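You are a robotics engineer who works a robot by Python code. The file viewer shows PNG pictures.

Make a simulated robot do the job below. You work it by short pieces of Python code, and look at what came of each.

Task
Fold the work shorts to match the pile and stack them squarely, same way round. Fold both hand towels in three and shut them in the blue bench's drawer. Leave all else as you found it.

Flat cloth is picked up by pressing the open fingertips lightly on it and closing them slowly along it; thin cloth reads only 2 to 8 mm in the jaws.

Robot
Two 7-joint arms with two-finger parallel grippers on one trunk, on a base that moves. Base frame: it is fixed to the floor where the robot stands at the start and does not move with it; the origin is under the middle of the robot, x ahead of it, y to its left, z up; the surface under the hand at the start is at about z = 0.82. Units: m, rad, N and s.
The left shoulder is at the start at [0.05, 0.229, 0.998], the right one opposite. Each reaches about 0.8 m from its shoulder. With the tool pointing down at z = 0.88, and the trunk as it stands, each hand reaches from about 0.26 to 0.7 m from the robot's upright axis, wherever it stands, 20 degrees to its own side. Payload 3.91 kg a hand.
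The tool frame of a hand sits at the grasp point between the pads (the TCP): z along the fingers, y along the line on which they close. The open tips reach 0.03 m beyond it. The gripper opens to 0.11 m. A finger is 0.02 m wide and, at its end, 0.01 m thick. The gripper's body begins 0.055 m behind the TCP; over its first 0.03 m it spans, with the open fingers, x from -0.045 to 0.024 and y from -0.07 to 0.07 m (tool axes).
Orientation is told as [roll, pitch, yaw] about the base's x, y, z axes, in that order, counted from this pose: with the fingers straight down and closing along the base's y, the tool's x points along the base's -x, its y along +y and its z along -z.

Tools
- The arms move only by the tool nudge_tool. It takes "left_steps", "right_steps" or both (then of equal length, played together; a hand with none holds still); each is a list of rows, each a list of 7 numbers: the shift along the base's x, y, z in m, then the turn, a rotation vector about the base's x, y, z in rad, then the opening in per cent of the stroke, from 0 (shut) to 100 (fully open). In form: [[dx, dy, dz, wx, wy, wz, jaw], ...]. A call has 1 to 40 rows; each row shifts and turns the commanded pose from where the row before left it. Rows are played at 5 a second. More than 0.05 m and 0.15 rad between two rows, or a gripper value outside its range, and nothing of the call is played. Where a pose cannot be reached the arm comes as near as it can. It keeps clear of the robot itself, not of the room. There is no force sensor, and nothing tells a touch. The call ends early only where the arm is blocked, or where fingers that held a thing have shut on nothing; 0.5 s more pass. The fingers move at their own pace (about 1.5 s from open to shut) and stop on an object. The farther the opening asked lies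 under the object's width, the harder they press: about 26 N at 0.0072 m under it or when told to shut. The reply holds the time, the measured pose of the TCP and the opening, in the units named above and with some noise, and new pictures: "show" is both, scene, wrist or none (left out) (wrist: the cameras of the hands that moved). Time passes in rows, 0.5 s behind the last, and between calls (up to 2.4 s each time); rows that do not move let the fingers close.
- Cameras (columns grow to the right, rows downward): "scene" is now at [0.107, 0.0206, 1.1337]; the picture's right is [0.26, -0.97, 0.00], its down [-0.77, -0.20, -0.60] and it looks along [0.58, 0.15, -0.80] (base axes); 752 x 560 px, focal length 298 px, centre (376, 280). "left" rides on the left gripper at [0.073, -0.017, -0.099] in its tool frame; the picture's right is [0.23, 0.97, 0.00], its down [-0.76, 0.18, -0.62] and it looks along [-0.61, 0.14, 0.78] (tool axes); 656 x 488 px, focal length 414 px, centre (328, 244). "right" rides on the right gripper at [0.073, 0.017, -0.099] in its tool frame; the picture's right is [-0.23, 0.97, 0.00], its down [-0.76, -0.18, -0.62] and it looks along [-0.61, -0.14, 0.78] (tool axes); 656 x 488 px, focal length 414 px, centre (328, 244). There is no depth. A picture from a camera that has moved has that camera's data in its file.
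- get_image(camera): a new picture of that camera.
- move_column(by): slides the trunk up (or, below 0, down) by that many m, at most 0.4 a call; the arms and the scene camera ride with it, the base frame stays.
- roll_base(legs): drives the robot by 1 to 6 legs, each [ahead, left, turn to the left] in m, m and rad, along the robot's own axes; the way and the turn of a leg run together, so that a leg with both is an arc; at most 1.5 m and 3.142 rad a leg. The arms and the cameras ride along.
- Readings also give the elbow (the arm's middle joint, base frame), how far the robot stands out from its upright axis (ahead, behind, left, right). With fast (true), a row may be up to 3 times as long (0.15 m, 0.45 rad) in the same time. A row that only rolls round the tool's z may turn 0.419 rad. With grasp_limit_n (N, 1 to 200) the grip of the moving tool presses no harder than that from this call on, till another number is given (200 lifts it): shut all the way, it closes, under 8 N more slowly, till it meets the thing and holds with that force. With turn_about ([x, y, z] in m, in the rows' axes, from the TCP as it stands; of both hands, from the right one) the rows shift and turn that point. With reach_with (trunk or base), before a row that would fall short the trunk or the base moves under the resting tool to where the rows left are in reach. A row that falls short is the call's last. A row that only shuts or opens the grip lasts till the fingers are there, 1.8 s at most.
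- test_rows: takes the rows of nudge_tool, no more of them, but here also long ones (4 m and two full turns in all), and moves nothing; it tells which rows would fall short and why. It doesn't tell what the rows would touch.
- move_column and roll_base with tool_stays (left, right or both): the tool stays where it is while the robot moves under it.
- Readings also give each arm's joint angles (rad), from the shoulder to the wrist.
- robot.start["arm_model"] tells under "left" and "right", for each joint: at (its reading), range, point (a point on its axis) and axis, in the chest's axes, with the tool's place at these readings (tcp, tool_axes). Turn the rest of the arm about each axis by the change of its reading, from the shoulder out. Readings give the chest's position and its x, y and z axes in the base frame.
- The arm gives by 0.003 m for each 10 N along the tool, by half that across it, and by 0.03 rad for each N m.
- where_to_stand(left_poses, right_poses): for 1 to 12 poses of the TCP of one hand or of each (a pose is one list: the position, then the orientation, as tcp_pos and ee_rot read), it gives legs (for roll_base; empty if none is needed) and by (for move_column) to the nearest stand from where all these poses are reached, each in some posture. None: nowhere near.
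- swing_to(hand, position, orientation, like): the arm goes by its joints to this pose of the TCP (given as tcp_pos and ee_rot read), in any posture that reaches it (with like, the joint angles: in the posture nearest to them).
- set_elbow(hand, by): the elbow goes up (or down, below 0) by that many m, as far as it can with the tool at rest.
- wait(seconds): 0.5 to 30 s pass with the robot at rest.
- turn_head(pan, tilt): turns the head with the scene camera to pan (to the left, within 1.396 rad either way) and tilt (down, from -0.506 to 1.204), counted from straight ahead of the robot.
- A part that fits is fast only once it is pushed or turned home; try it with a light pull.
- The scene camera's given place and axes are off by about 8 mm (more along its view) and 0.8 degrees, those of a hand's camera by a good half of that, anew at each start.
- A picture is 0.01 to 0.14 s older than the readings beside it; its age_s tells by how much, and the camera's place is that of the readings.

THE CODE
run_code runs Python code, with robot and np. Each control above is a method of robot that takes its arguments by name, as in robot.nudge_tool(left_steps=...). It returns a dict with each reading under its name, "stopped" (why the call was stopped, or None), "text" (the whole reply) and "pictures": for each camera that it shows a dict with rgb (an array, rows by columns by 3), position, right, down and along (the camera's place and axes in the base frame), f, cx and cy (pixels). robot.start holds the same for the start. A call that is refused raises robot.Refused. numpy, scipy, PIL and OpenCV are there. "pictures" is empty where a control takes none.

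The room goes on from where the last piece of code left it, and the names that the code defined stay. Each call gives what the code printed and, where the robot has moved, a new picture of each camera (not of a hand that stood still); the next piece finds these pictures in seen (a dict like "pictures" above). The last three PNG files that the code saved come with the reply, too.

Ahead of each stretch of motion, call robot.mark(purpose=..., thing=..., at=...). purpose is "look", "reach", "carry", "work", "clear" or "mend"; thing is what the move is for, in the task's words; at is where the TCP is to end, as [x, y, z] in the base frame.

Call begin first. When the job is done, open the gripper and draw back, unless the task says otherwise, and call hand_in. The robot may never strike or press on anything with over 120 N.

Request:
begin()

```text
The code runs in /workdir/runs/start0.
t: 0.0
left_tcp_pos: [0.4274, 0.2806, 0.9675]
left_ee_rot: [-0.002, 0.002, 0.005]
left_width: 0.11
left_joint angles: [2.231, 0.976, -1.908, 1.787, 1.969, -1.71, 0.782]
left_elbow: [0.2041, 0.4751, 1.1079]
right_tcp_pos: [0.4663, -0.1241, 0.9648]
right_ee_rot: [0.0, 0.007, -0.002]
right_width: 0.11
right_joint angles: [1.981, 0.541, -1.642, 1.578, -1.21, 1.712, -2.091]
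right_elbow: [0.3038, -0.372, 1.1071]
trunk travel left (down, up): [-0.218, 0.285]
robot x, y, heading: [-0.0034, -0.0016, 0.001]
stands out: [0.52, 0.3, 0.54, 0.44]
chest position: [-0.0001, 0.0, 0.9975]
chest axes: [[1.0, 0.0, 0.0], [0.0, 1.0, 0.0], [0.0, 0.0, 1.0]]
head pan, tilt: [0.258, 0.927]
at 0 s; pictures: scene, right, left
```

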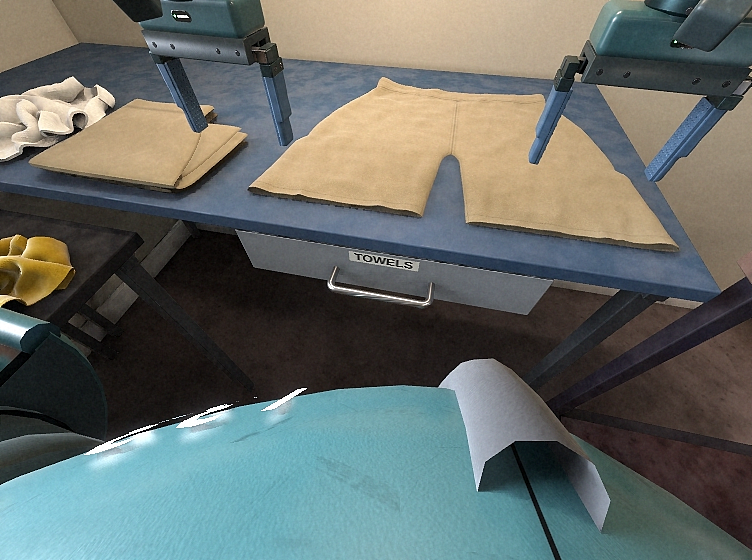

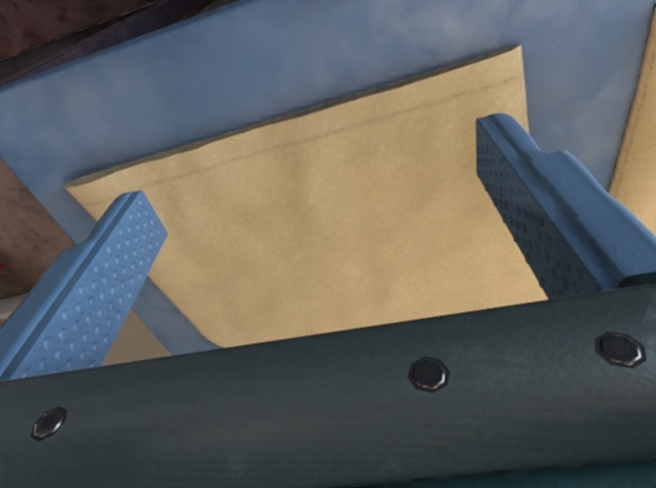

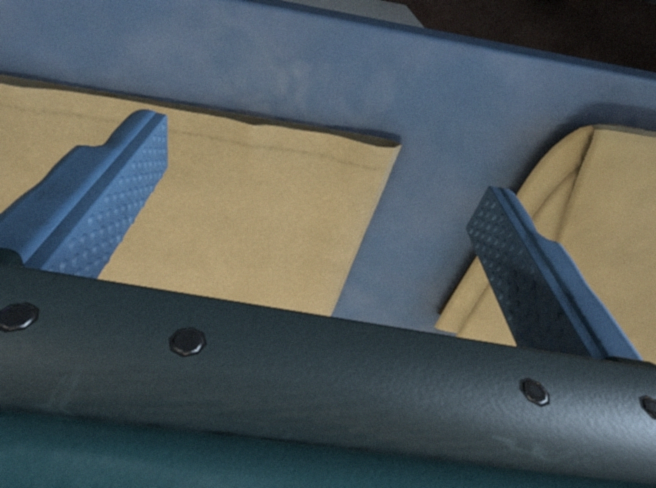

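```python
import numpy as np, cv2, os, json
from PIL import Image
print(robot.start.keys())
print(robot.start['arm_model'])
print(robot.start['text'] if 'text' in robot.start else '')
def save(p,name,scale=1,crop=None):
    im=p['rgb'] if isinstance(p,dict) else p
    im=np.asarray(im)
    if crop: im=im[crop[1]:crop[3],crop[0]:crop[2]]
    if scale!=1: im=cv2.resize(im,None,fx=scale,fy=scale,interpolation=cv2.INTER_CUBIC)
    Image.fromarray(im).save(name)
P0=robot.start['pictures']['scene']
print({k:v for k,v in P0.items() if k!='rgb'})
robot.mark(purpose="look",thing="hand towels and pile",at=[0.4274,0.2806,0.9675])
r=robot.turn_head(pan=0.95,tilt=0.65)
P1=r['pictures']['scene']
print(r['text'])
save(P1,'a1.png',2)
```

```text
dict_keys(['stopped', 'text', 't', 'left_tcp_pos', 'left_ee_rot', 'left_width', 'left_joint angles', 'left_elbow', 'right_tcp_pos', 'right_ee_rot', 'right_width', 'right_joint angles', 'right_elbow', 'trunk travel left (down, up)', 'robot x, y, heading', 'stands out', 'chest position', 'chest axes', 'head pan, tilt', 'pictures', 'arm_model'])
{'left': {'at': [2.23001, 0.97651, -1.90799, 1.78687, 1.96908, -1.7106, 0.78121], 'range': [[-1.15192, 2.96706], [-0.40143, 2.56563], [-2.56563, 2.56563], [0.03491, 2.51327], [-2.86234, 2.86234], [-2.00713, 2.00713], [-3.00197, 3.00197]], 'point': [[0.05, 0.1646, 0.0], [0.05, 0.229, 0.0], [0.0912, 0.3061, 0.0319], [0.2036, 0.4753, 0.1107], [0.2836, 0.4226, 0.1316], [0.4278, 0.2811, 0.1599], [0.4277, 0.281, 0.1049]], 'axis': [[0.0, -1.0, 0.0], [-0.6125, 0.0, 0.7904], [-0.4426, -0.8285, -0.343], [0.3614, 0.1853, -0.9138], [-0.7067, 0.6938, -0.1388], [-0.7008, -0.7133, 0.0026], [0.0022, 0.0015, 1.0]], 'slides': [False, False, False, False, False, False, False], 'tcp': [0.4274, 0.2808, -0.0301], 'tool_axes': [[-1.0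, -0.0047, 0.0022], [-0.0047, 1.0, -0.0015], [-0.0022, -0.0015, -1.0]]}, 'right': {'at': [1.98165, 0.5414, -1.64201, 1.5776, -1.21039, 1.71217, -2.09038], 'range': [[-1.15192, 2.96706], [-0.40143, 2.56563], [-2.56563, 2.56563], [0.03491, 2.51327], [-2.86234, 2.86234], [-2.00713, 2.00713], [-3.00197, 3.00197]], 'point': [[0.05, -0.1646, 0.0], [0.05, -0.229, 0.0], [0.1231, -0.2769, 0.0318], [0.3036, -0.3716, 0.1089], [0.3668, -0.2994, 0.129], [0.4676, -0.1243, 0.1571], [0.4672, -0.1243, 0.1021]], 'axis': [[0.0, -1.0, 0.0], [0.3994, 0.0, -0.9168], [0.7857, -0.5153, 0.3423], [-0.3648, 0.061, 0.9291], [0.4942, 0.8583, 0.1378], [-0.867, 0.4982, 0.0065], [-0.0072, 0.0004, -1.0]], 'slides': [False, False, False, False, False, False, False], 'tcp': [0.4662, -0.1243, -0.0329], 'tool_axes': [[-1.0, 0.0019, 0.0072], [0.0019, 1.0, 0.0004], [-0.0072, 0.0004, -1.0]]}}
t: 0.0
left_tcp_pos: [0.4274, 0.2806, 0.9675]
left_ee_rot: [-0.002, 0.002, 0.005]
left_width: 0.11
left_joint angles: [2.231, 0.976, -1.908, 1.787, 1.969, -1.71, 0.782]
left_elbow: [0.2041, 0.4751, 1.1079]
right_tcp_pos: [0.4663, -0.1241, 0.9648]
right_ee_rot: [0.0, 0.007, -0.002]
right_width: 0.11
right_joint angles: [1.981, 0.541, -1.642, 1.578, -1.21, 1.712, -2.091]
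right_elbow: [0.3038, -0.372, 1.1071]
trunk travel left (down, up): [-0.218, 0.285]
robot x, y, heading: [-0.0034, -0.0016, 0.001]
stands out: [0.52, 0.3, 0.54, 0.44]
chest position: [-0.0001, 0.0, 0.9975]
chest axes: [[1.0, 0.0, 0.0], [0.0, 1.0, 0.0], [0.0, 0.0, 1.0]]
head pan, tilt: [0.258, 0.927]
{'position': array([0.107 , 0.0206, 1.1337]), 'right': array([ 0.256 , -0.9667,  0.    ]), 'down': array([-0.7727, -0.2046, -0.6009]), 'along': array([ 0.5809,  0.1538, -0.7993]), 'f': 297.9, 'cx': 376.0, 'cy': 280.0, 'age_s': 0.044}
t: 1.5
left_tcp_pos: [0.4274, 0.2806, 0.9675]
left_ee_rot: [-0.002, 0.002, 0.005]
left_width: 0.11
left_joint angles: [2.231, 0.977, -1.908, 1.787, 1.969, -1.71, 0.782]
left_elbow: [0.2041, 0.4751, 1.1079]
right_tcp_pos: [0.4663, -0.1241, 0.9648]
right_ee_rot: [0.0, 0.007, -0.002]
right_width: 0.11
right_joint angles: [1.981, 0.541, -1.642, 1.578, -1.21, 1.712, -2.091]
right_elbow: [0.3038, -0.372, 1.1071]
trunk travel left (down, up): [-0.218, 0.285]
robot x, y, heading: [-0.0034, -0.0016, 0.001]
stands out: [0.52, 0.3, 0.54, 0.44]
chest position: [-0.0001, 0.0, 0.9975]
chest axes: [[1.0, 0.0, 0.0], [0.0, 1.0, 0.0], [0.0, 0.0, 1.0]]
head pan, tilt: [0.949, 0.649]
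at 1 s; pictures: scene, a1.png
```

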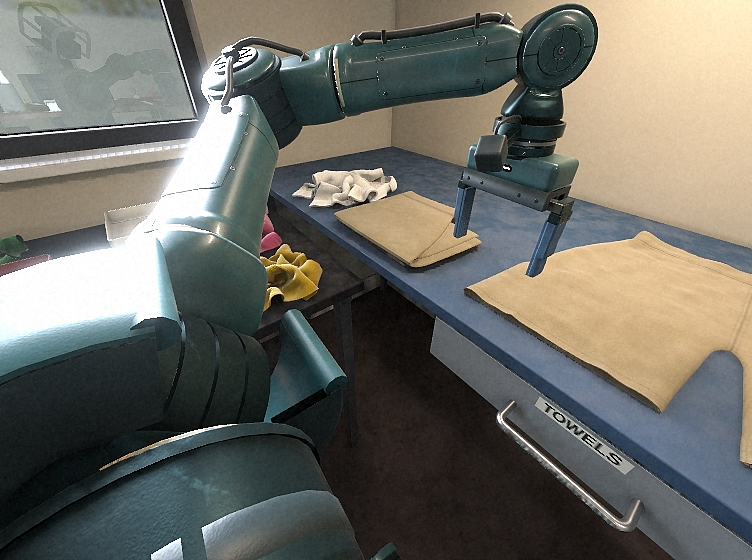

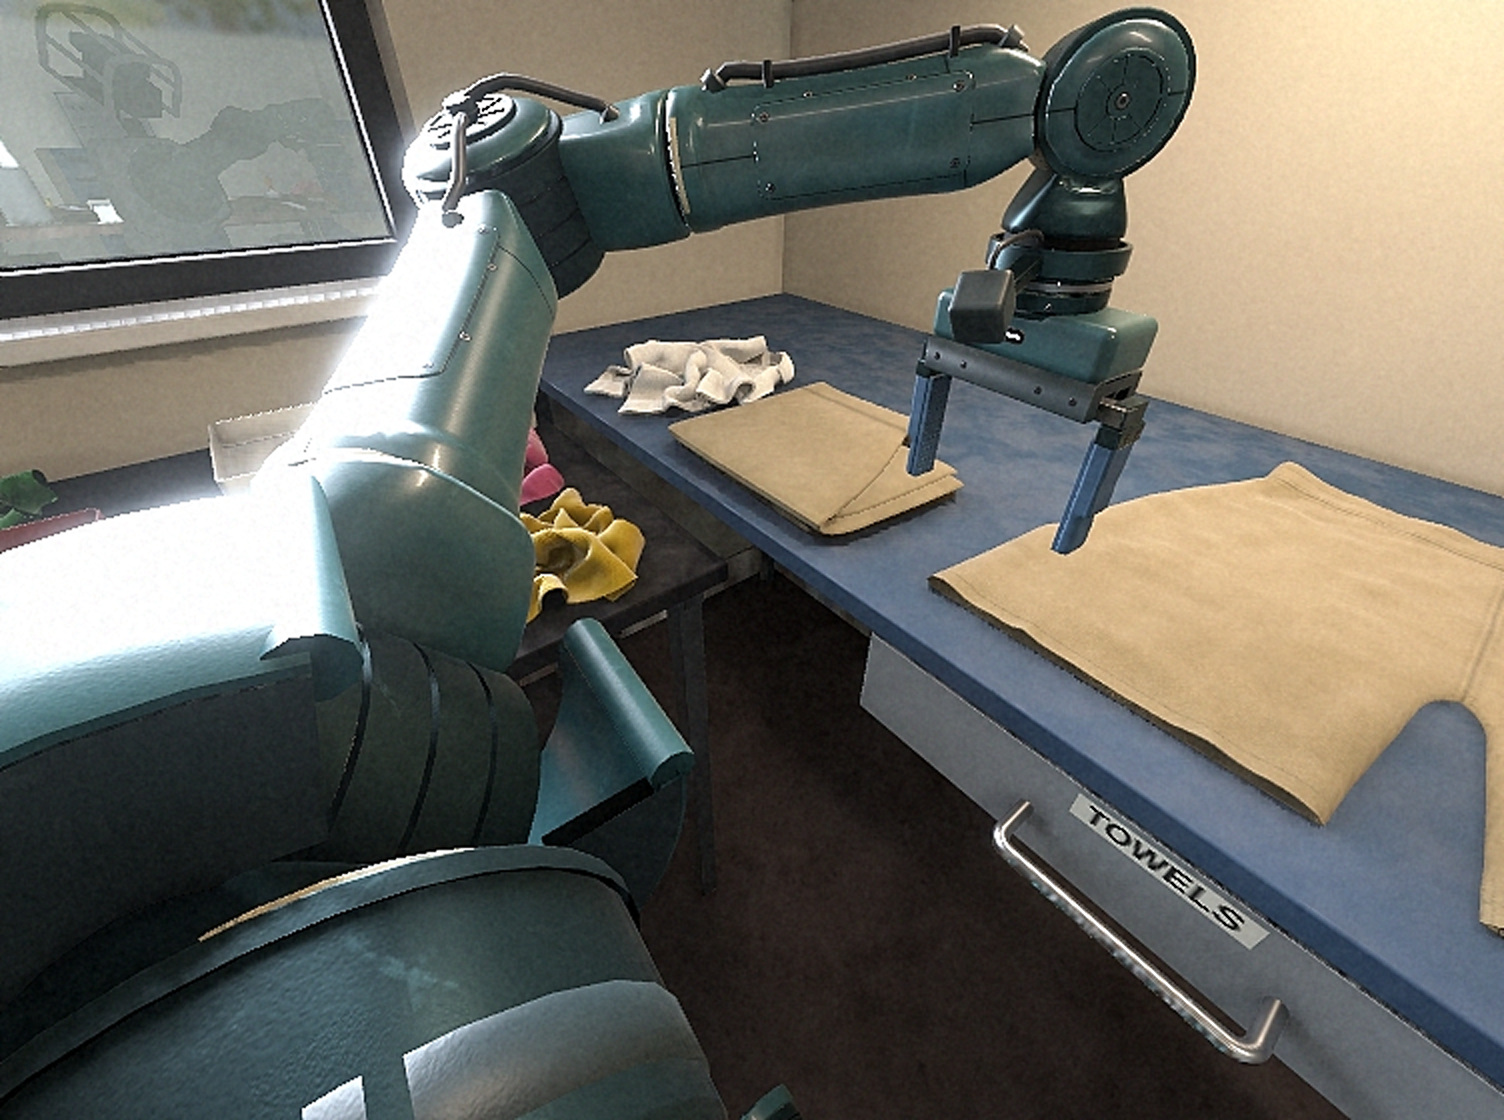

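```python
robot.mark(purpose="look",thing="hand towels and pile",at=[0.4274,0.2806,1.22])
r=robot.move_column(by=0.26)
r=robot.turn_head(pan=1.39,tilt=0.65)
P2=r['pictures']['scene']
print(r['text'])
save(P2,'a1.png',2)
```

```text
t: 6.6
left_tcp_pos: [0.4274, 0.2807, 1.2275]
left_ee_rot: [-0.002, 0.002, 0.005]
left_width: 0.11
left_joint angles: [2.229, 0.976, -1.904, 1.785, 1.969, -1.714, 0.782]
left_elbow: [0.2041, 0.475, 1.367]
right_tcp_pos: [0.4662, -0.1238, 1.2248]
right_ee_rot: [0.0, 0.007, -0.002]
right_width: 0.11
right_joint angles: [1.983, 0.541, -1.641, 1.578, -1.21, 1.714, -2.089]
right_elbow: [0.304, -0.3709, 1.3659]
trunk travel left (down, up): [-0.478, 0.025]
robot x, y, heading: [-0.0034, -0.0016, 0.001]
stands out: [0.52, 0.3, 0.54, 0.44]
chest position: [0.0001, -0.0001, 1.2566]
chest axes: [[1.0, 0.0, 0.0], [0.0, 1.0, 0.0], [0.0, 0.0, 1.0]]
head pan, tilt: [1.391, 0.648]
at 7 s; pictures: scene, right, left, a1.png
```

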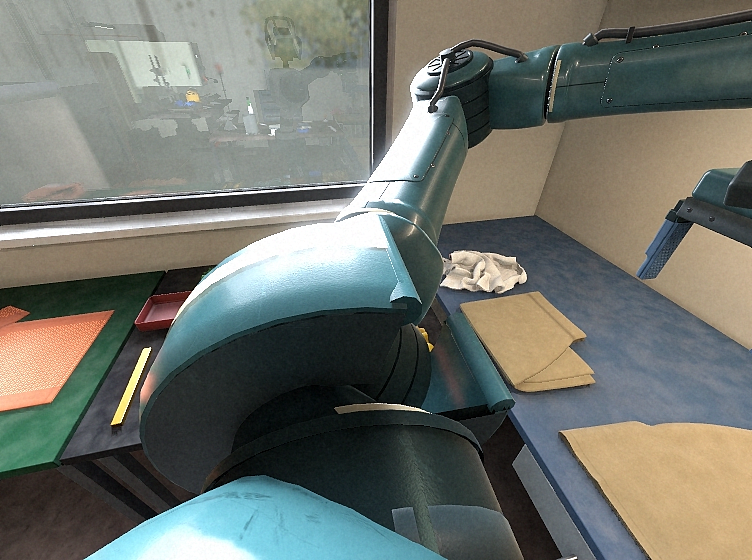

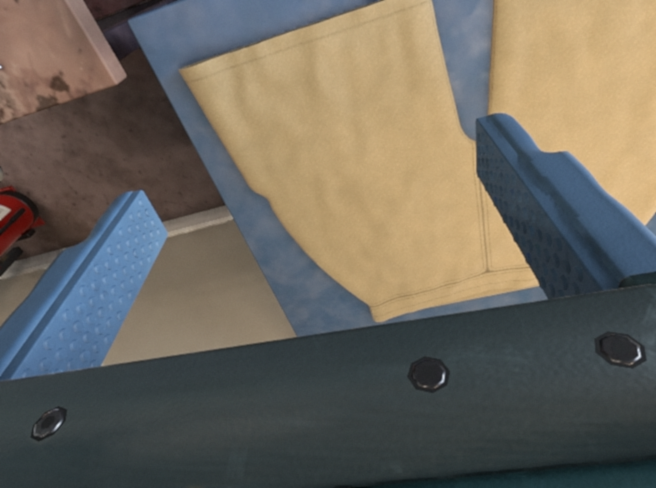

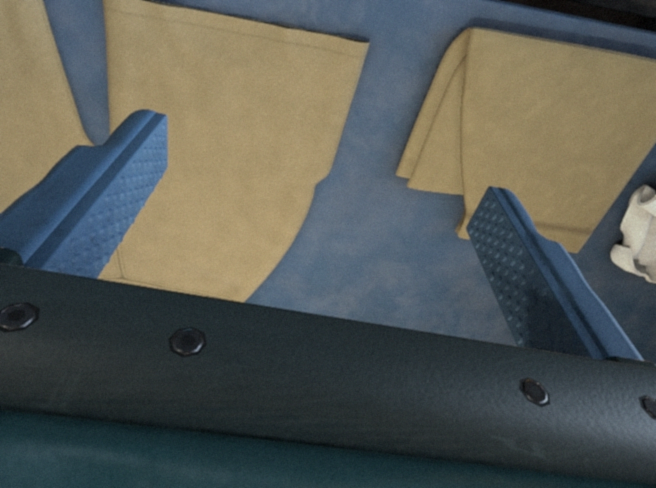

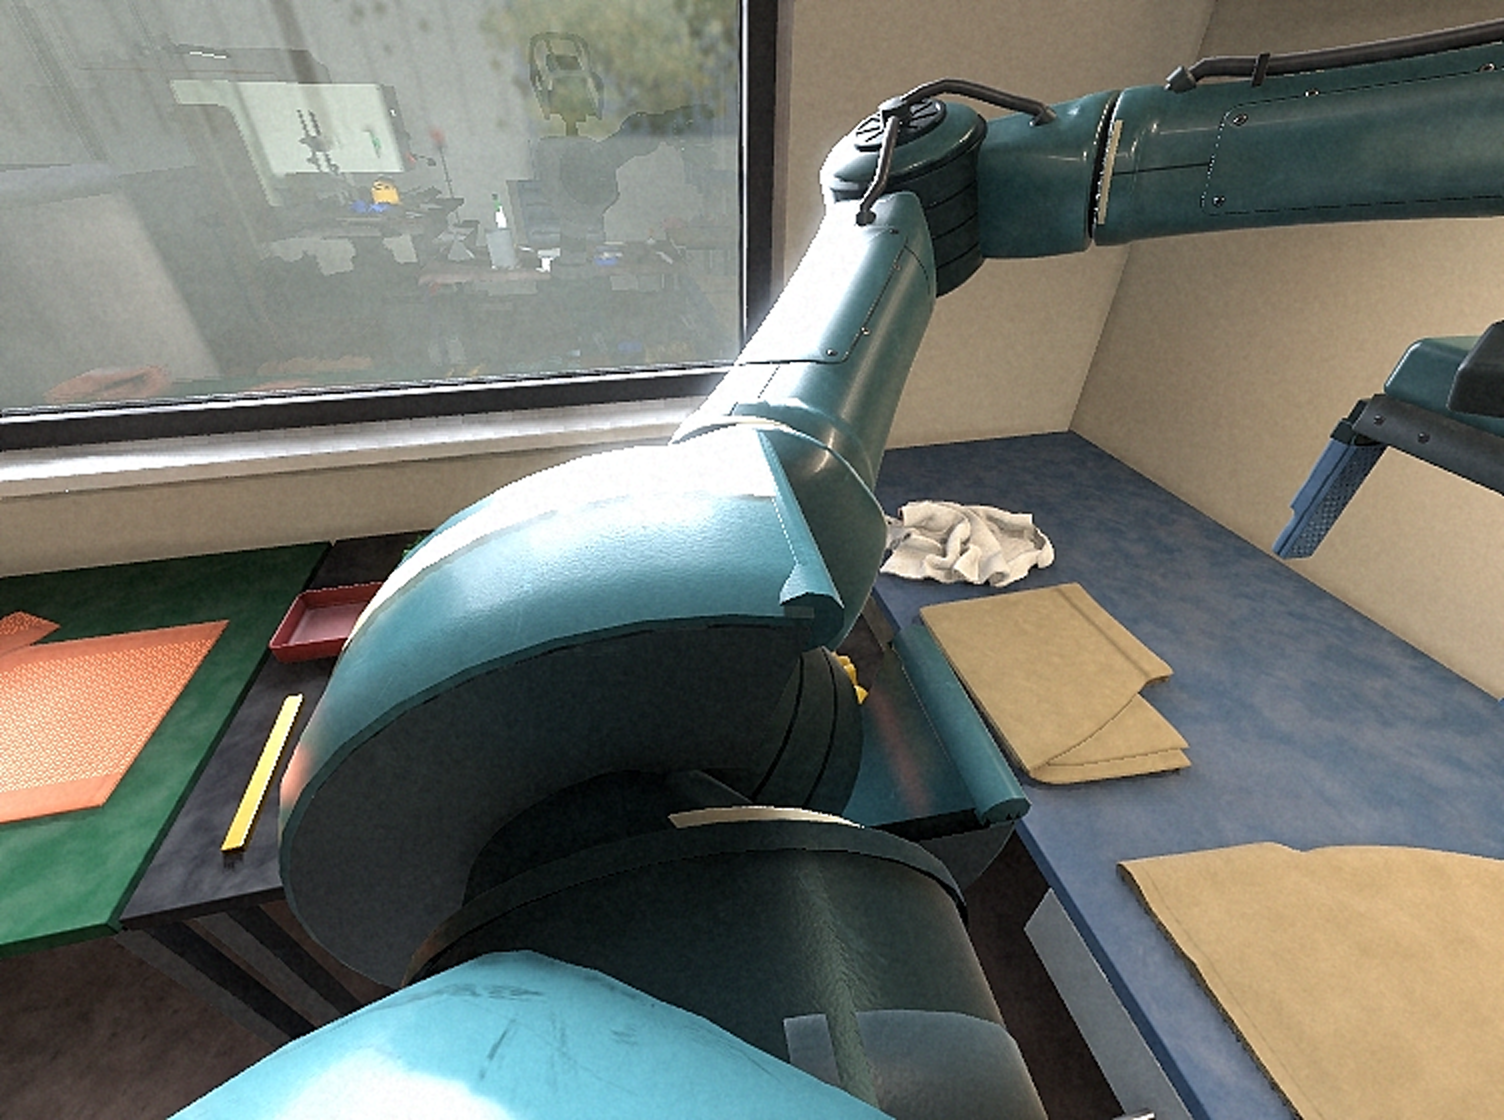

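```python
SL_hi=seen['left']; SR_hi=seen['right']
r=robot.turn_head(pan=-1.0,tilt=0.7)
P3=r['pictures']['scene']
save(P3,'a1.png',2)
r=robot.turn_head(pan=0.3,tilt=0.85)
P4=r['pictures']['scene']
save(P4,'a2.png',2)
```

```text
at 11 s; pictures: scene, a1.png, a2.png
```

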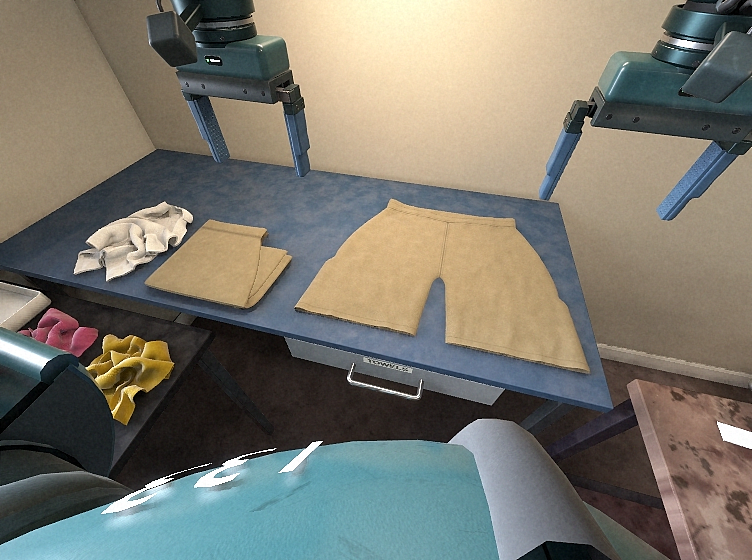

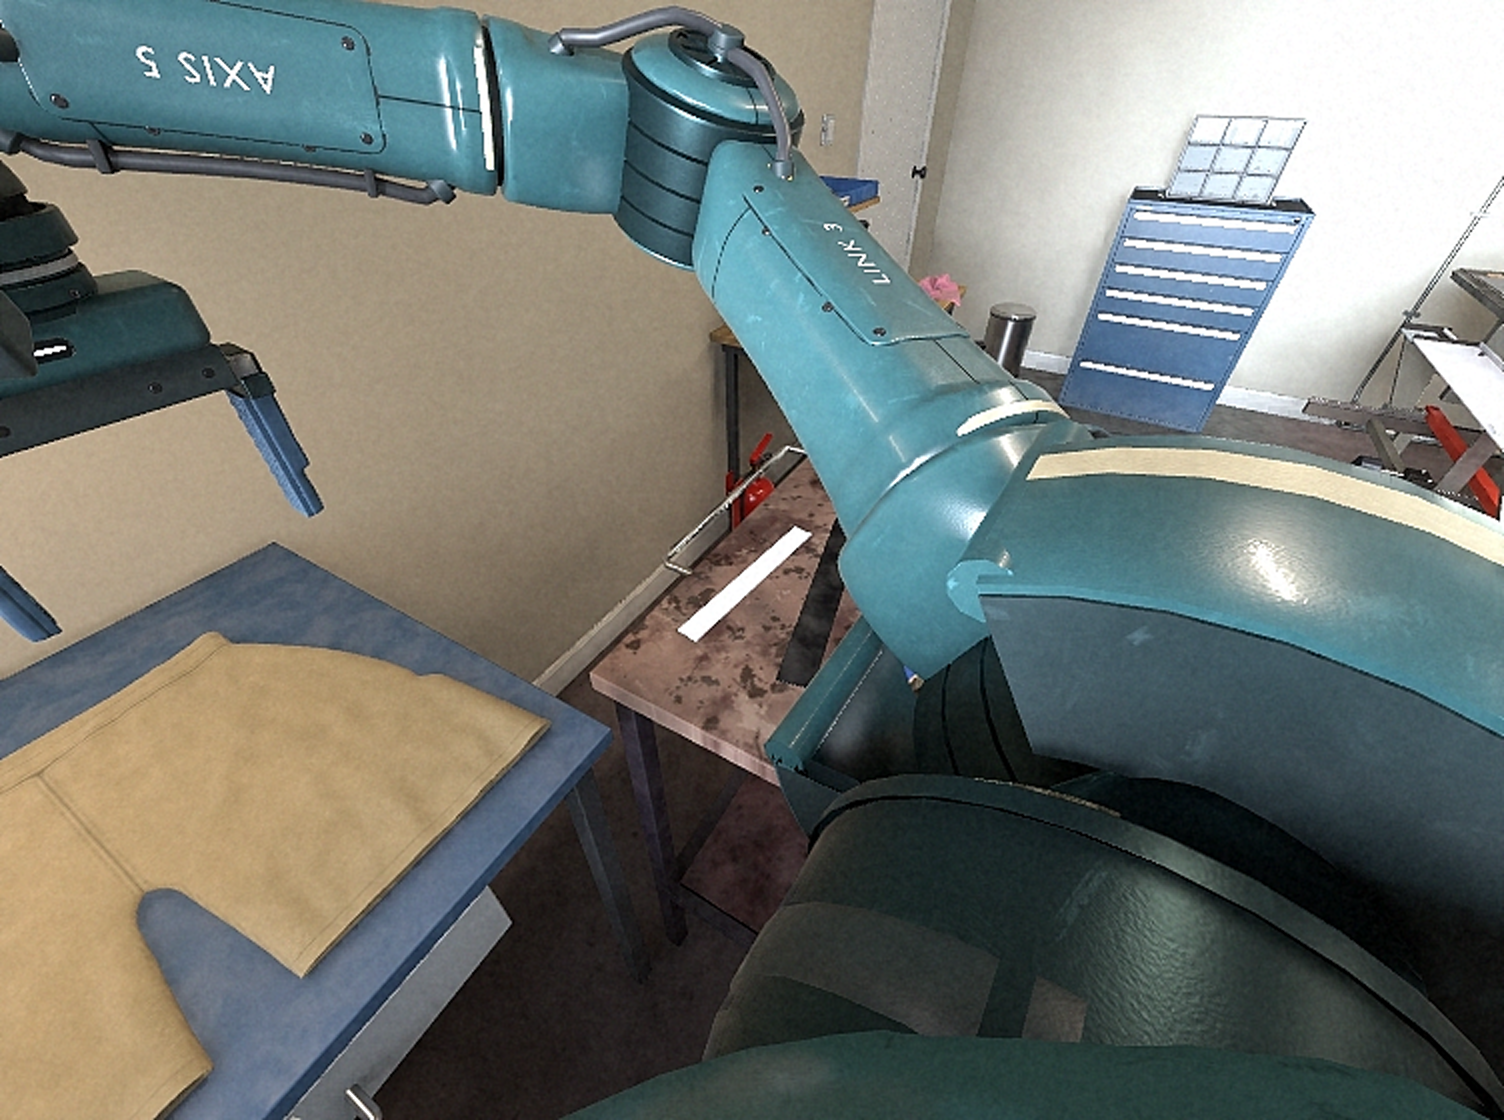

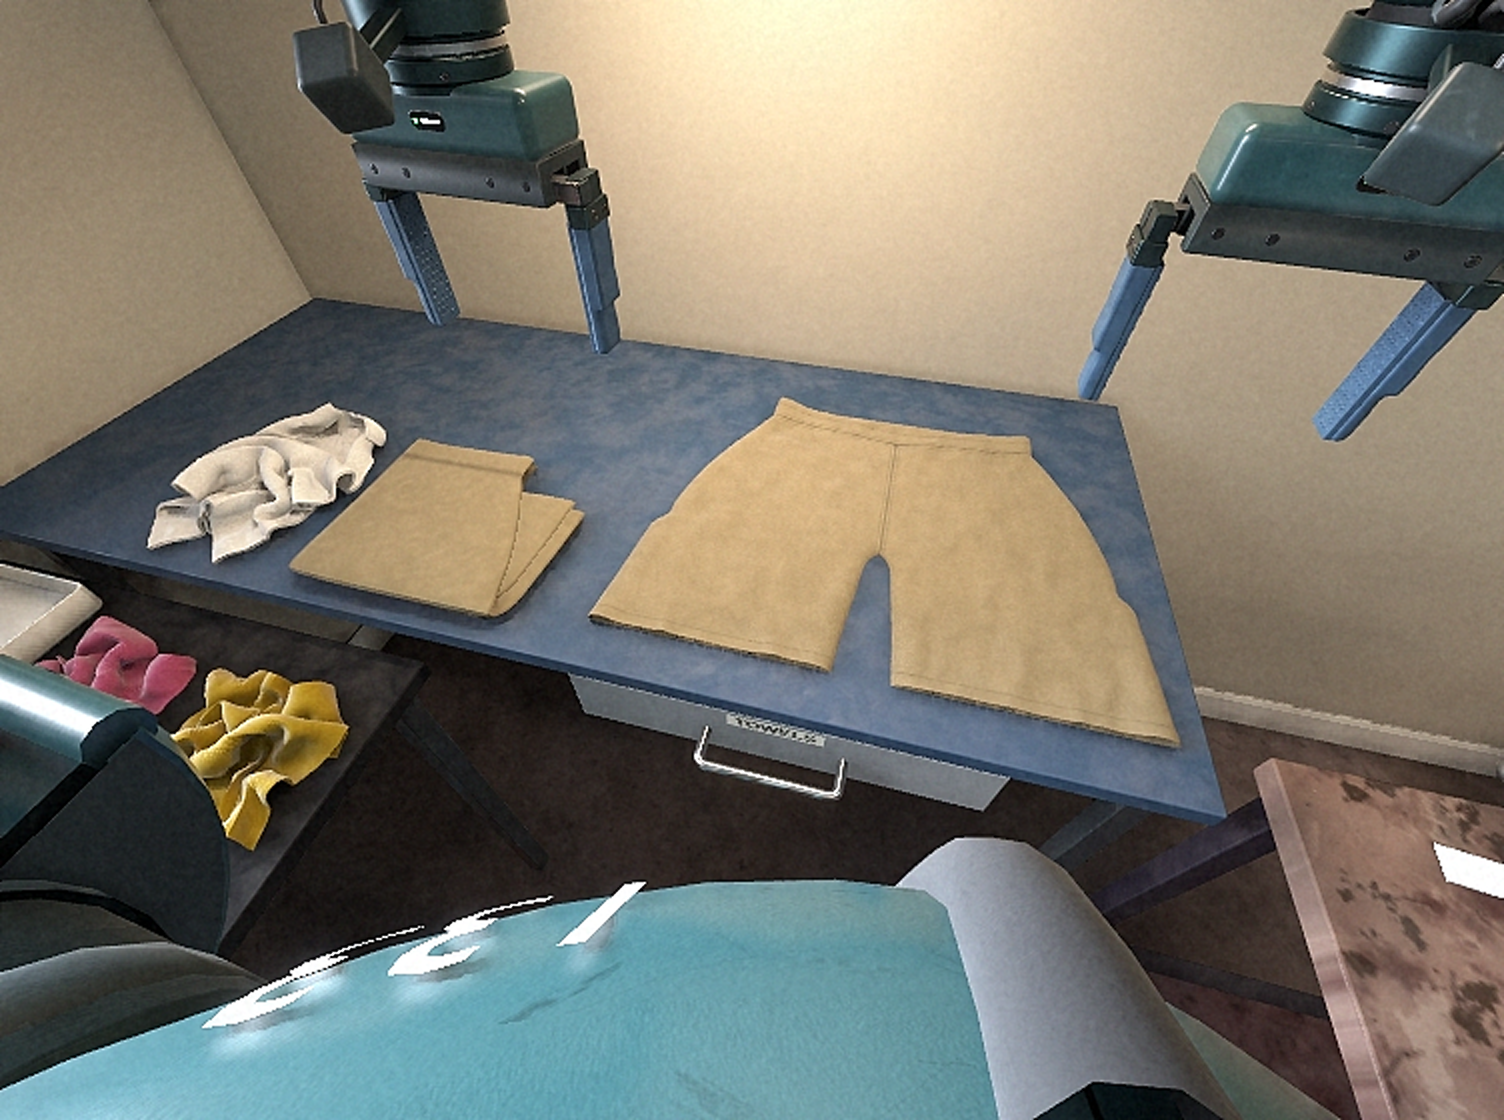

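```python
def ray(p,u,v):
    d=np.array(p['along'])+np.array(p['right'])*(u-p['cx'])/p['f']+np.array(p['down'])*(v-p['cy'])/p['f']
    return np.array(p['position']),d/np.linalg.norm(d)
def onz(p,u,v,z):
    o,d=ray(p,u,v); return o+d*(z-o[2])/d[2]
def proj(p,X):
    X=np.asarray(X,float)-np.array(p['position'])
    a=X@np.array(p['along'])
    return np.stack([p['cx']+p['f']*(X@np.array(p['right']))/a,p['cy']+p['f']*(X@np.array(p['down']))/a],-1)
def tri(obs):
    A=np.zeros((3,3));b=np.zeros(3)
    for p,u,v in obs:
        o,d=ray(p,u,v);M=np.eye(3)-np.outer(d,d);A+=M;b+=M@o
    X=np.linalg.solve(A,b)
    return X,[np.round(proj(p,X)-[u,v],1) for p,u,v in obs]
def avg(cam,n=6):
    ps=[robot.get_image(camera=cam) for i in range(n)]
    ps=[q['pictures'][cam] if 'pictures' in q else q for q in ps]
    p=dict(ps[-1]); p['rgb']=np.mean([q['rgb'].astype(float) for q in ps],0).round().astype(np.uint8)
    return p
def ortho(p,z,xr,yr,res=0.001,grid=0.05,name=None,pts=None):
    xs=np.arange(xr[1],xr[0],-res); ys=np.arange(yr[1],yr[0],-res)
    X,Y=np.meshgrid(xs,ys,indexing='ij')
    W=np.stack([X,Y,np.full_like(X,z)],-1)
    uv=proj(p,W).astype(np.float32)
    a=(W-np.array(p['position']))@np.array(p['along'])
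    uv[a<=0]=-100
    im=cv2.remap(np.ascontiguousarray(p['rgb']),uv[...,0],uv[...,1],cv2.INTER_CUBIC)
    if grid:
        ov=im.copy()
        for x in np.arange(np.ceil(xr[0]/grid)*grid,xr[1],grid):
            r=int(round((xr[1]-x)/res)); cv2.line(ov,(0,r),(im.shape[1],r),(255,255,255),1)
        for y in np.arange(np.ceil(yr[0]/grid)*grid,yr[1],grid):
            c=int(round((yr[1]-y)/res)); cv2.line(ov,(c,0),(c,im.shape[0]),(255,255,255),1)
        im=cv2.addWeighted(ov,0.25,im,0.75,0)
        for x in np.arange(np.ceil(xr[0]/grid)*grid,xr[1],grid):
            r=int(round((xr[1]-x)/res)); cv2.putText(im,'%.2f'%x,(2,r-2),0,0.4,(255,255,0),1)
        for y in np.arange(np.ceil(yr[0]/grid)*grid,yr[1],grid):
            c=int(round((yr[1]-y)/res)); cv2.putText(im,'%.2f'%y,(c+1,12),0,0.4,(255,255,0),1)
    if pts is not None:
        for q in pts:
            cv2.circle(im,(int(round((yr[1]-q[1])/res)),int(round((xr[1]-q[0])/res))),4,(255,0,0),1)
    if name: Image.fromarray(im).save(name)
    return im
P4=avg('scene')
ortho(P4,0.82,(0.25,1.1),(-0.45,0.95),name='a1.png')
save(P4,'a2.png',6,(130,200,310,330))
save(P1,'a3.png',6,(320,170,500,290))
```

```text
at 11 s; pictures: a1.png, a2.png, a3.png
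```

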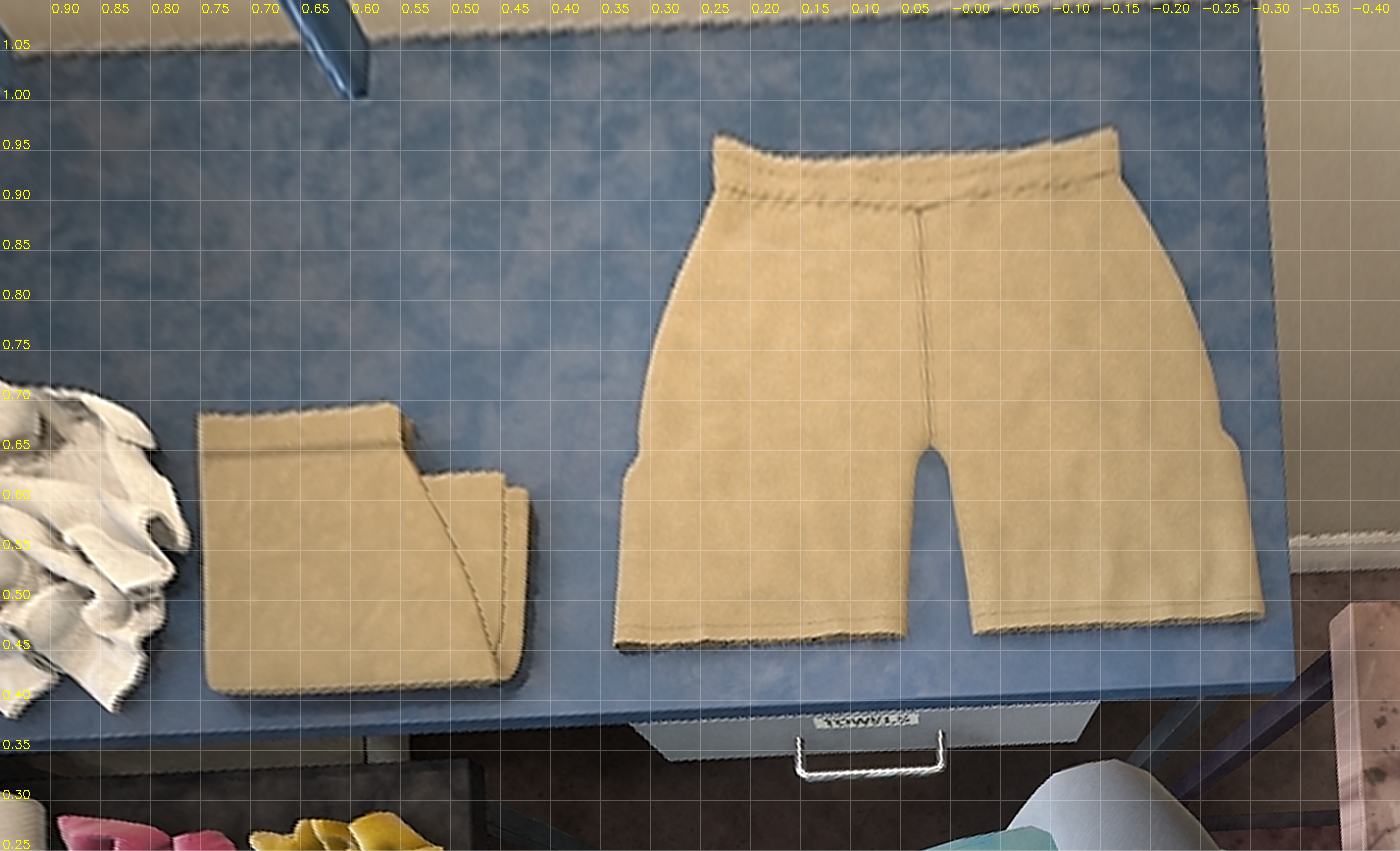

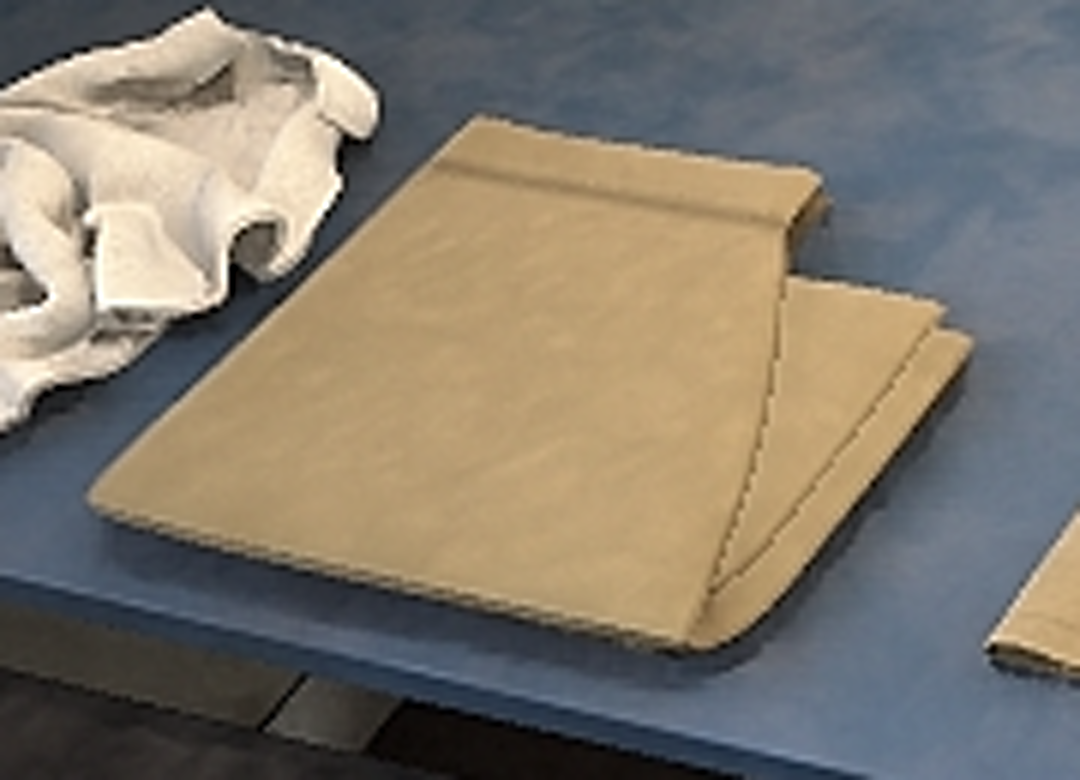

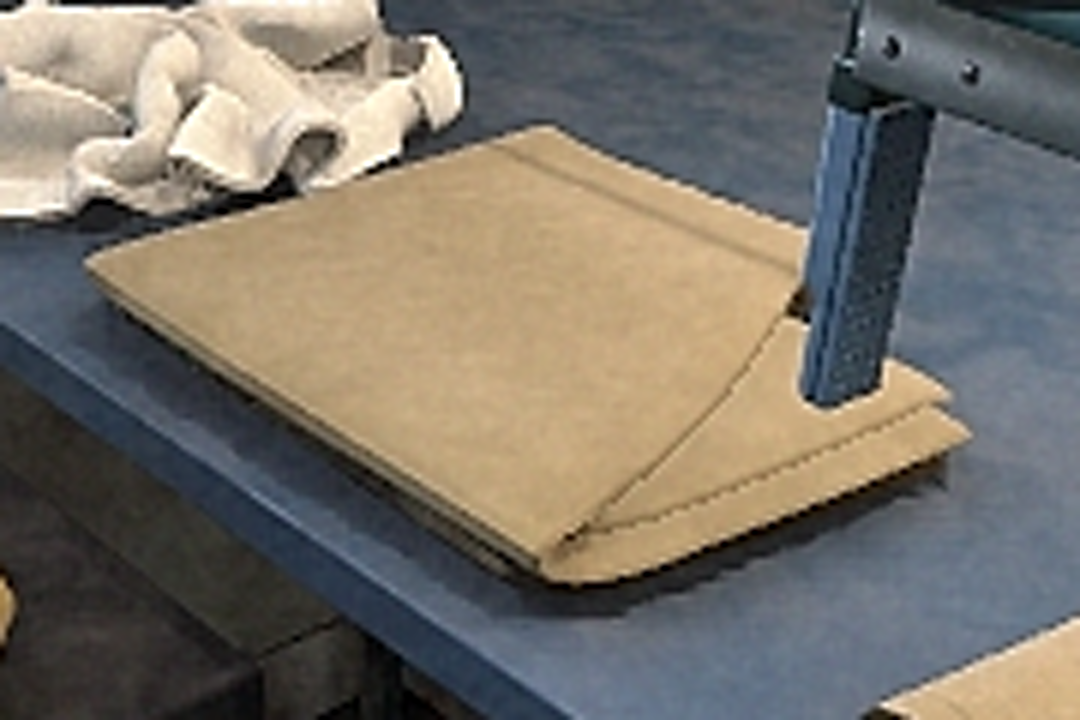

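```python
PL0=robot.start['pictures']['left']; PR0=robot.start['pictures']['right']
for nm,obs in {
 'hemL outer':[(P0,248.5,187),(P4,295,308),(PL0,401,146),(SL_hi,369,42)],
 'hemR outer':[(P0,679,247),(P4,590,371),(PR0,66,186),(SR_hi,180,70)],
 'hemR inner':[(P0,466,222),(P4,446,342),(PR0,521,46)],
 'waistR':[(P0,543,96),(P4,514.5,219),(SR_hi,375,322)],
 'crotch':[(P0,449,155),(P4,439,277)],
 'bench corner':[(P0,720,292),(P4,613,408),(SR_hi,129,19)],
 'pile NL':[(P1,334.5,213.5),(P4,145,283),(P0,29,161)],
 'pile FL':[(P1,410,191),(P4,210,219.5),(P0,138,99)],
 'pile NR':[(P1,410,263),(P4,244.5,306),(P0,177,182),(SL_hi,470,29),(PL0,594,127)],
 'pile hem top':[(P1,478,236),(P4,287.5,250.5),(P0,240,128),(SL_hi,408,186)],
 'pile hem low':[(P1,481.5,242.5),(P4,292,256.5),(P0,248,134),(SL_hi,396,176)],
 'pile waist R':[(P4,266.5,229),(SL_hi,468,240)],
 'handle L':[(P0,330,285),(P4,349,379)],
 'handle R':[(P0,429,303),(P4,418,397)],
 }.items():
    X,e=tri(obs); print(nm,np.round(X,3),e)
for pose in ([0.92,0.22,0.85,0,0,0],[0.92,0.22,0.85,0,-0.6,0],[0.8,0.22,0.85,0,0,0],[1.0,0.22,0.85,0,0,0],[0.92,-0.15,0.85,0,0,0]):
    try:
        r=robot.where_to_stand(left_poses=[pose]); print(pose,r['text'])
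    except Exception as e: print(e)
```

```text
hemL outer [0.45  0.329 0.835] [array([-1.3,  2.1]), array([-0.4, -2. ]), array([-2.6, -1.3]), array([-1.7, -0.3])]
hemR outer [ 0.485 -0.307  0.832] [array([-3.6,  1.2]), array([-1.5, -2.6]), array([-5.6, -1.9]), array([-3.5, -0.8])]
hemR inner [ 0.465 -0.023  0.83 ] [array([-0. ,  0.4]), array([-0.2, -1.6]), array([-2.8, -4.9])]
waistR [ 0.955 -0.161  0.833] [array([-1.1, -0.6]), array([-0.8, -1.3]), array([-3.7, -2. ])]
crotch [0.644 0.021 0.83 ] [array([0.5, 0. ]), array([-0.4, -0.1])]
bench corner [ 0.424 -0.342  0.823] [array([-3.2,  0.9]), array([-1.5, -2.6]), array([-5.8, -2.7])]
pile NL [0.396 0.69  0.855] [array([-1.1, -2.5]), array([ 2.1, -0.2]), array([1.4, 3. ])]
pile FL [0.661 0.712 0.845] [array([-0.2, -1.7]), array([ 1.4, -0. ]), array([-0.2,  2.2])]
pile NR [0.41  0.425 0.849] [array([-1.1, -3.7]), array([ 2.4, -0.5]), array([-1.5,  4.4]), array([-1.8, -0.5]), array([-1.7,  2.4])]
pile hem top [0.609 0.429 0.841] [array([-2.4, -2.8]), array([0.5, 0.1]), array([1.2, 2.3]), array([-3.1,  0.4])]
pile hem low [0.6   0.41  0.835] [array([-2.3, -2.5]), array([ 1.1, -0.8]), array([0.4, 2.6]), array([-2.6, -0.4])]
pile waist R [0.697 0.564 0.813] [array([-2.2,  0.6]), array([-4. ,  1.6])]
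handle L [0.351 0.16  0.759] [array([-0.7,  0.1]), array([ 0.5, -0.1])]
handle R [0.355 0.007 0.764] [array([-0.6, -0.2]), array([0.4, 0.1])]
[0.92, 0.22, 0.85, 0, 0, 0] legs: [[0.15, 0.15, 0.0], [0.0, 0.0, -1.047]]
by: -0.2
[0.92, 0.22, 0.85, 0, -0.6, 0] legs: [[0.225, 0.15, 0.0], [0.0, 0.0, -0.262]]
by: -0.3
[0.8, 0.22, 0.85, 0, 0, 0] legs: [[0.15, 0.0, 0.0], [0.0, 0.0, -0.524]]
by: -0.2
[1.0, 0.22, 0.85, 0, 0, 0] legs: None
by: None
[0.92, -0.15, 0.85, 0, 0, 0] legs: [[0.825, -0.6, 0.0]]
by: 0.0
at 11 s; pictures: scene
```

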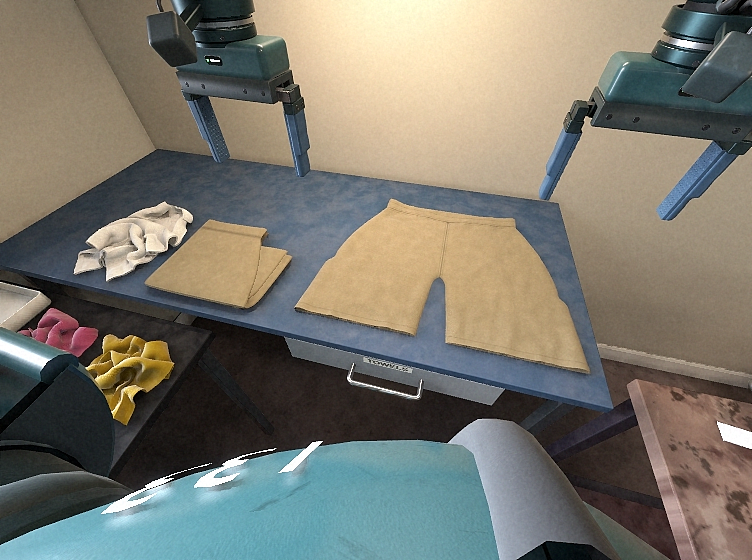

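```python
from scipy.spatial.transform import Rotation as Rot
from scipy.optimize import least_squares
AM=robot.start['arm_model']
R0=np.diag([-1.,1,-1])
def rpy2R(e): return Rot.from_euler('xyz',e).as_matrix()@R0
def R2rpy(R): return Rot.from_matrix(R@R0.T).as_euler('xyz')
def rotm(a,t):
    K=np.array([[0,-a[2],a[1]],[a[2],0,-a[0]],[-a[1],a[0],0]]); return np.eye(3)+np.sin(t)*K+(1-np.cos(t))*K@K
MD={}
for h in AM:
    m=AM[h]; ax=np.array(m['axis']); ax/=np.linalg.norm(ax,axis=1)[:,None]
    T=np.array(m['tool_axes']).T; U,_,V=np.linalg.svd(T)
    MD[h]=dict(at=np.array(m['at']),rg=np.array(m['range']),pt=np.array(m['point']),ax=ax,tcp=np.array(m['tcp']),T=U@V)
def fk(h,q):
    m=MD[h]; R=np.eye(3); t=np.zeros(3); pts=[]
    for i in range(7):
        pts.append(R@m['pt'][i]+t)
        Ri=rotm(m['ax'][i],q[i]-m['at'][i]); ti=m['pt'][i]-Ri@m['pt'][i]
        t=R@ti+t; R=R@Ri
    return R@m['tcp']+t,R@m['T'],np.array(pts)
def Rz(a): return rotm(np.array([0,0,1.]),a)
def Rx(a): return rotm(np.array([1.,0,0]),a)
def Ry(a): return rotm(np.array([0,1.,0]),a)
def ik(h,p,R,base,q0=None,w=0.002):
    # base=(x,y,heading,chest z)
    B=Rz(base[2]); c=np.array([base[0],base[1],base[3]])
    pl=B.T@(np.array(p)-c); Rl=B.T@R; m=MD[h]
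    q0=m['at'] if q0 is None else np.array(q0)
    lo=m['rg'][:,0]+0.04; hi=m['rg'][:,1]-0.04
    q0=np.clip(q0,lo+1e-4,hi-1e-4)
    def f(q):
        t,T,_=fk(h,q)
        return np.r_[t-pl,0.2*Rot.from_matrix(T@Rl.T).as_rotvec(),w*(q-q0)]
    s=least_squares(f,q0,bounds=(lo,hi),max_nfev=60)
    e=np.linalg.norm(s.fun[:6]); t,T,pts=fk(h,s.x)
    return s.x,e,pts@B.T+c
for nm,obs in {
 'dark corner':[(P0,141,234),(P4,214,332),(P1,364,283)],
 'dark leg foot':[(P4,268,433),(P1,354,446)],
 'cart corner':[(P4,627,384),(P3,295,336)],
 'drawer BL':[(P0,253,266),(P4,291.5,355.5),(P1,430,352)],
 'drawer BR':[(P0,528,315),(P4,492,404),(P3,256,461)],
 }.items():
    X,e=tri(obs); print(nm,np.round(X,3),e)
print(onz(P4,268,433,0),onz(P3,321,488,0),onz(P3,338,471,0))
for y in (0.4,0.3,0.15,0.0,-0.1):
  for x in (0.85,0.9,0.95):
    r=robot.where_to_stand(left_poses=[[x,y+0.1,0.85,0,-0.5,0]],right_poses=[[x,y-0.1,0.85,0,-0.5,0]]); print(x,y,r.get('legs'),r.get('by'))
```

```text
dark corner [0.367 0.519 0.759] [array([0. , 2.1]), array([ 1.7, -0.3]), array([-0.7, -2.1])]
dark leg foot [0.297 0.522 0.085] [array([3.9, 1.1]), array([-2.8, -4. ])]
cart corner [ 0.423 -0.314  0.927] [array([ 3.9, -5.1]), array([1.9, 4.7])]
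drawer BL [0.381 0.322 0.716] [array([0.8, 1.6]), array([2.3, 0.8]), array([-2. , -4.2])]
drawer BR [ 0.396 -0.143  0.743] [array([-0.3, -5.6]), array([-2.5, -1.2]), array([ 6. , -0.1])]
[0.30814732 0.57224907 0.        ] [ 0.46976406 -0.27540967  0.        ] [ 0.44981263 -0.35992978  0.        ]
0.85 0.4 [[0.225, 0.225, 0.0]] -0.2
0.9 0.4 None None
0.95 0.4 None None
0.85 0.3 [[0.225, 0.225, 0.0]] -0.2
0.9 0.3 [[0.225, 0.225, 0.0]] -0.2
0.95 0.3 None None
0.85 0.15 [[0.225, 0.15, 0.0]] -0.2
0.9 0.15 [[0.225, 0.15, 0.0]] -0.2
0.95 0.15 None None
0.85 0.0 [[0.225, 0.0, 0.0]] -0.2
0.9 0.0 [[0.225, 0.0, 0.0]] -0.2
0.95 0.0 None None
0.85 -0.1 [[0.225, -0.075, 0.0]] -0.2
0.9 -0.1 [[0.225, -0.075, 0.0]] -0.2
0.95 -0.1 [[0.825, -0.6, 0.0], [0.0, 0.0, 1.047]] -0.2
at 11 s; pictures: scene
```

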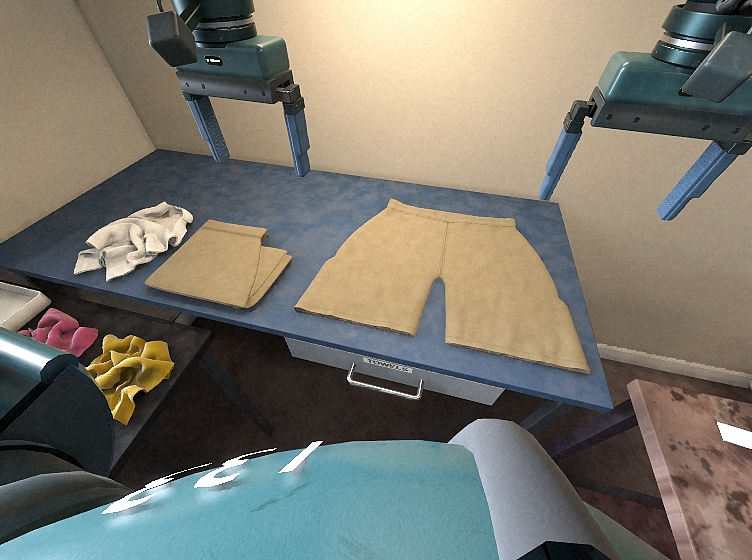

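```python
views={'P0':(P0,'scene'),'P1':(P1,'scene'),'P2':(P2,'scene'),'P3':(P3,'scene'),'P4':(P4,'scene'),'PL0':(PL0,'left'),'PR0':(PR0,'right'),'SL':(SL_hi,'left'),'SR':(SR_hi,'right')}
xr=(0.36,1.1);yr=(-0.36,1.0);res=0.002
O={k:ortho(v[0],0.82,xr,yr,res,grid=0) for k,v in views.items()}
rows=[np.hstack([O[a],O[b]]) for a,b in (('P0','P4'),('P1','P3'),('PL0','PR0'),('SL','SR'))]
Image.fromarray(np.vstack(rows)).save('a1.png')
print(tri([(P4,627,384),(SR_hi,127,77),(P0,745,252)]))
```

```text
(array([ 0.47031333, -0.36088591,  0.85029701]), [array([-0.6, -4.7]), array([-7.1, -5. ]), array([-5.9,  2.5])])
at 11 s; pictures: a1.png
```

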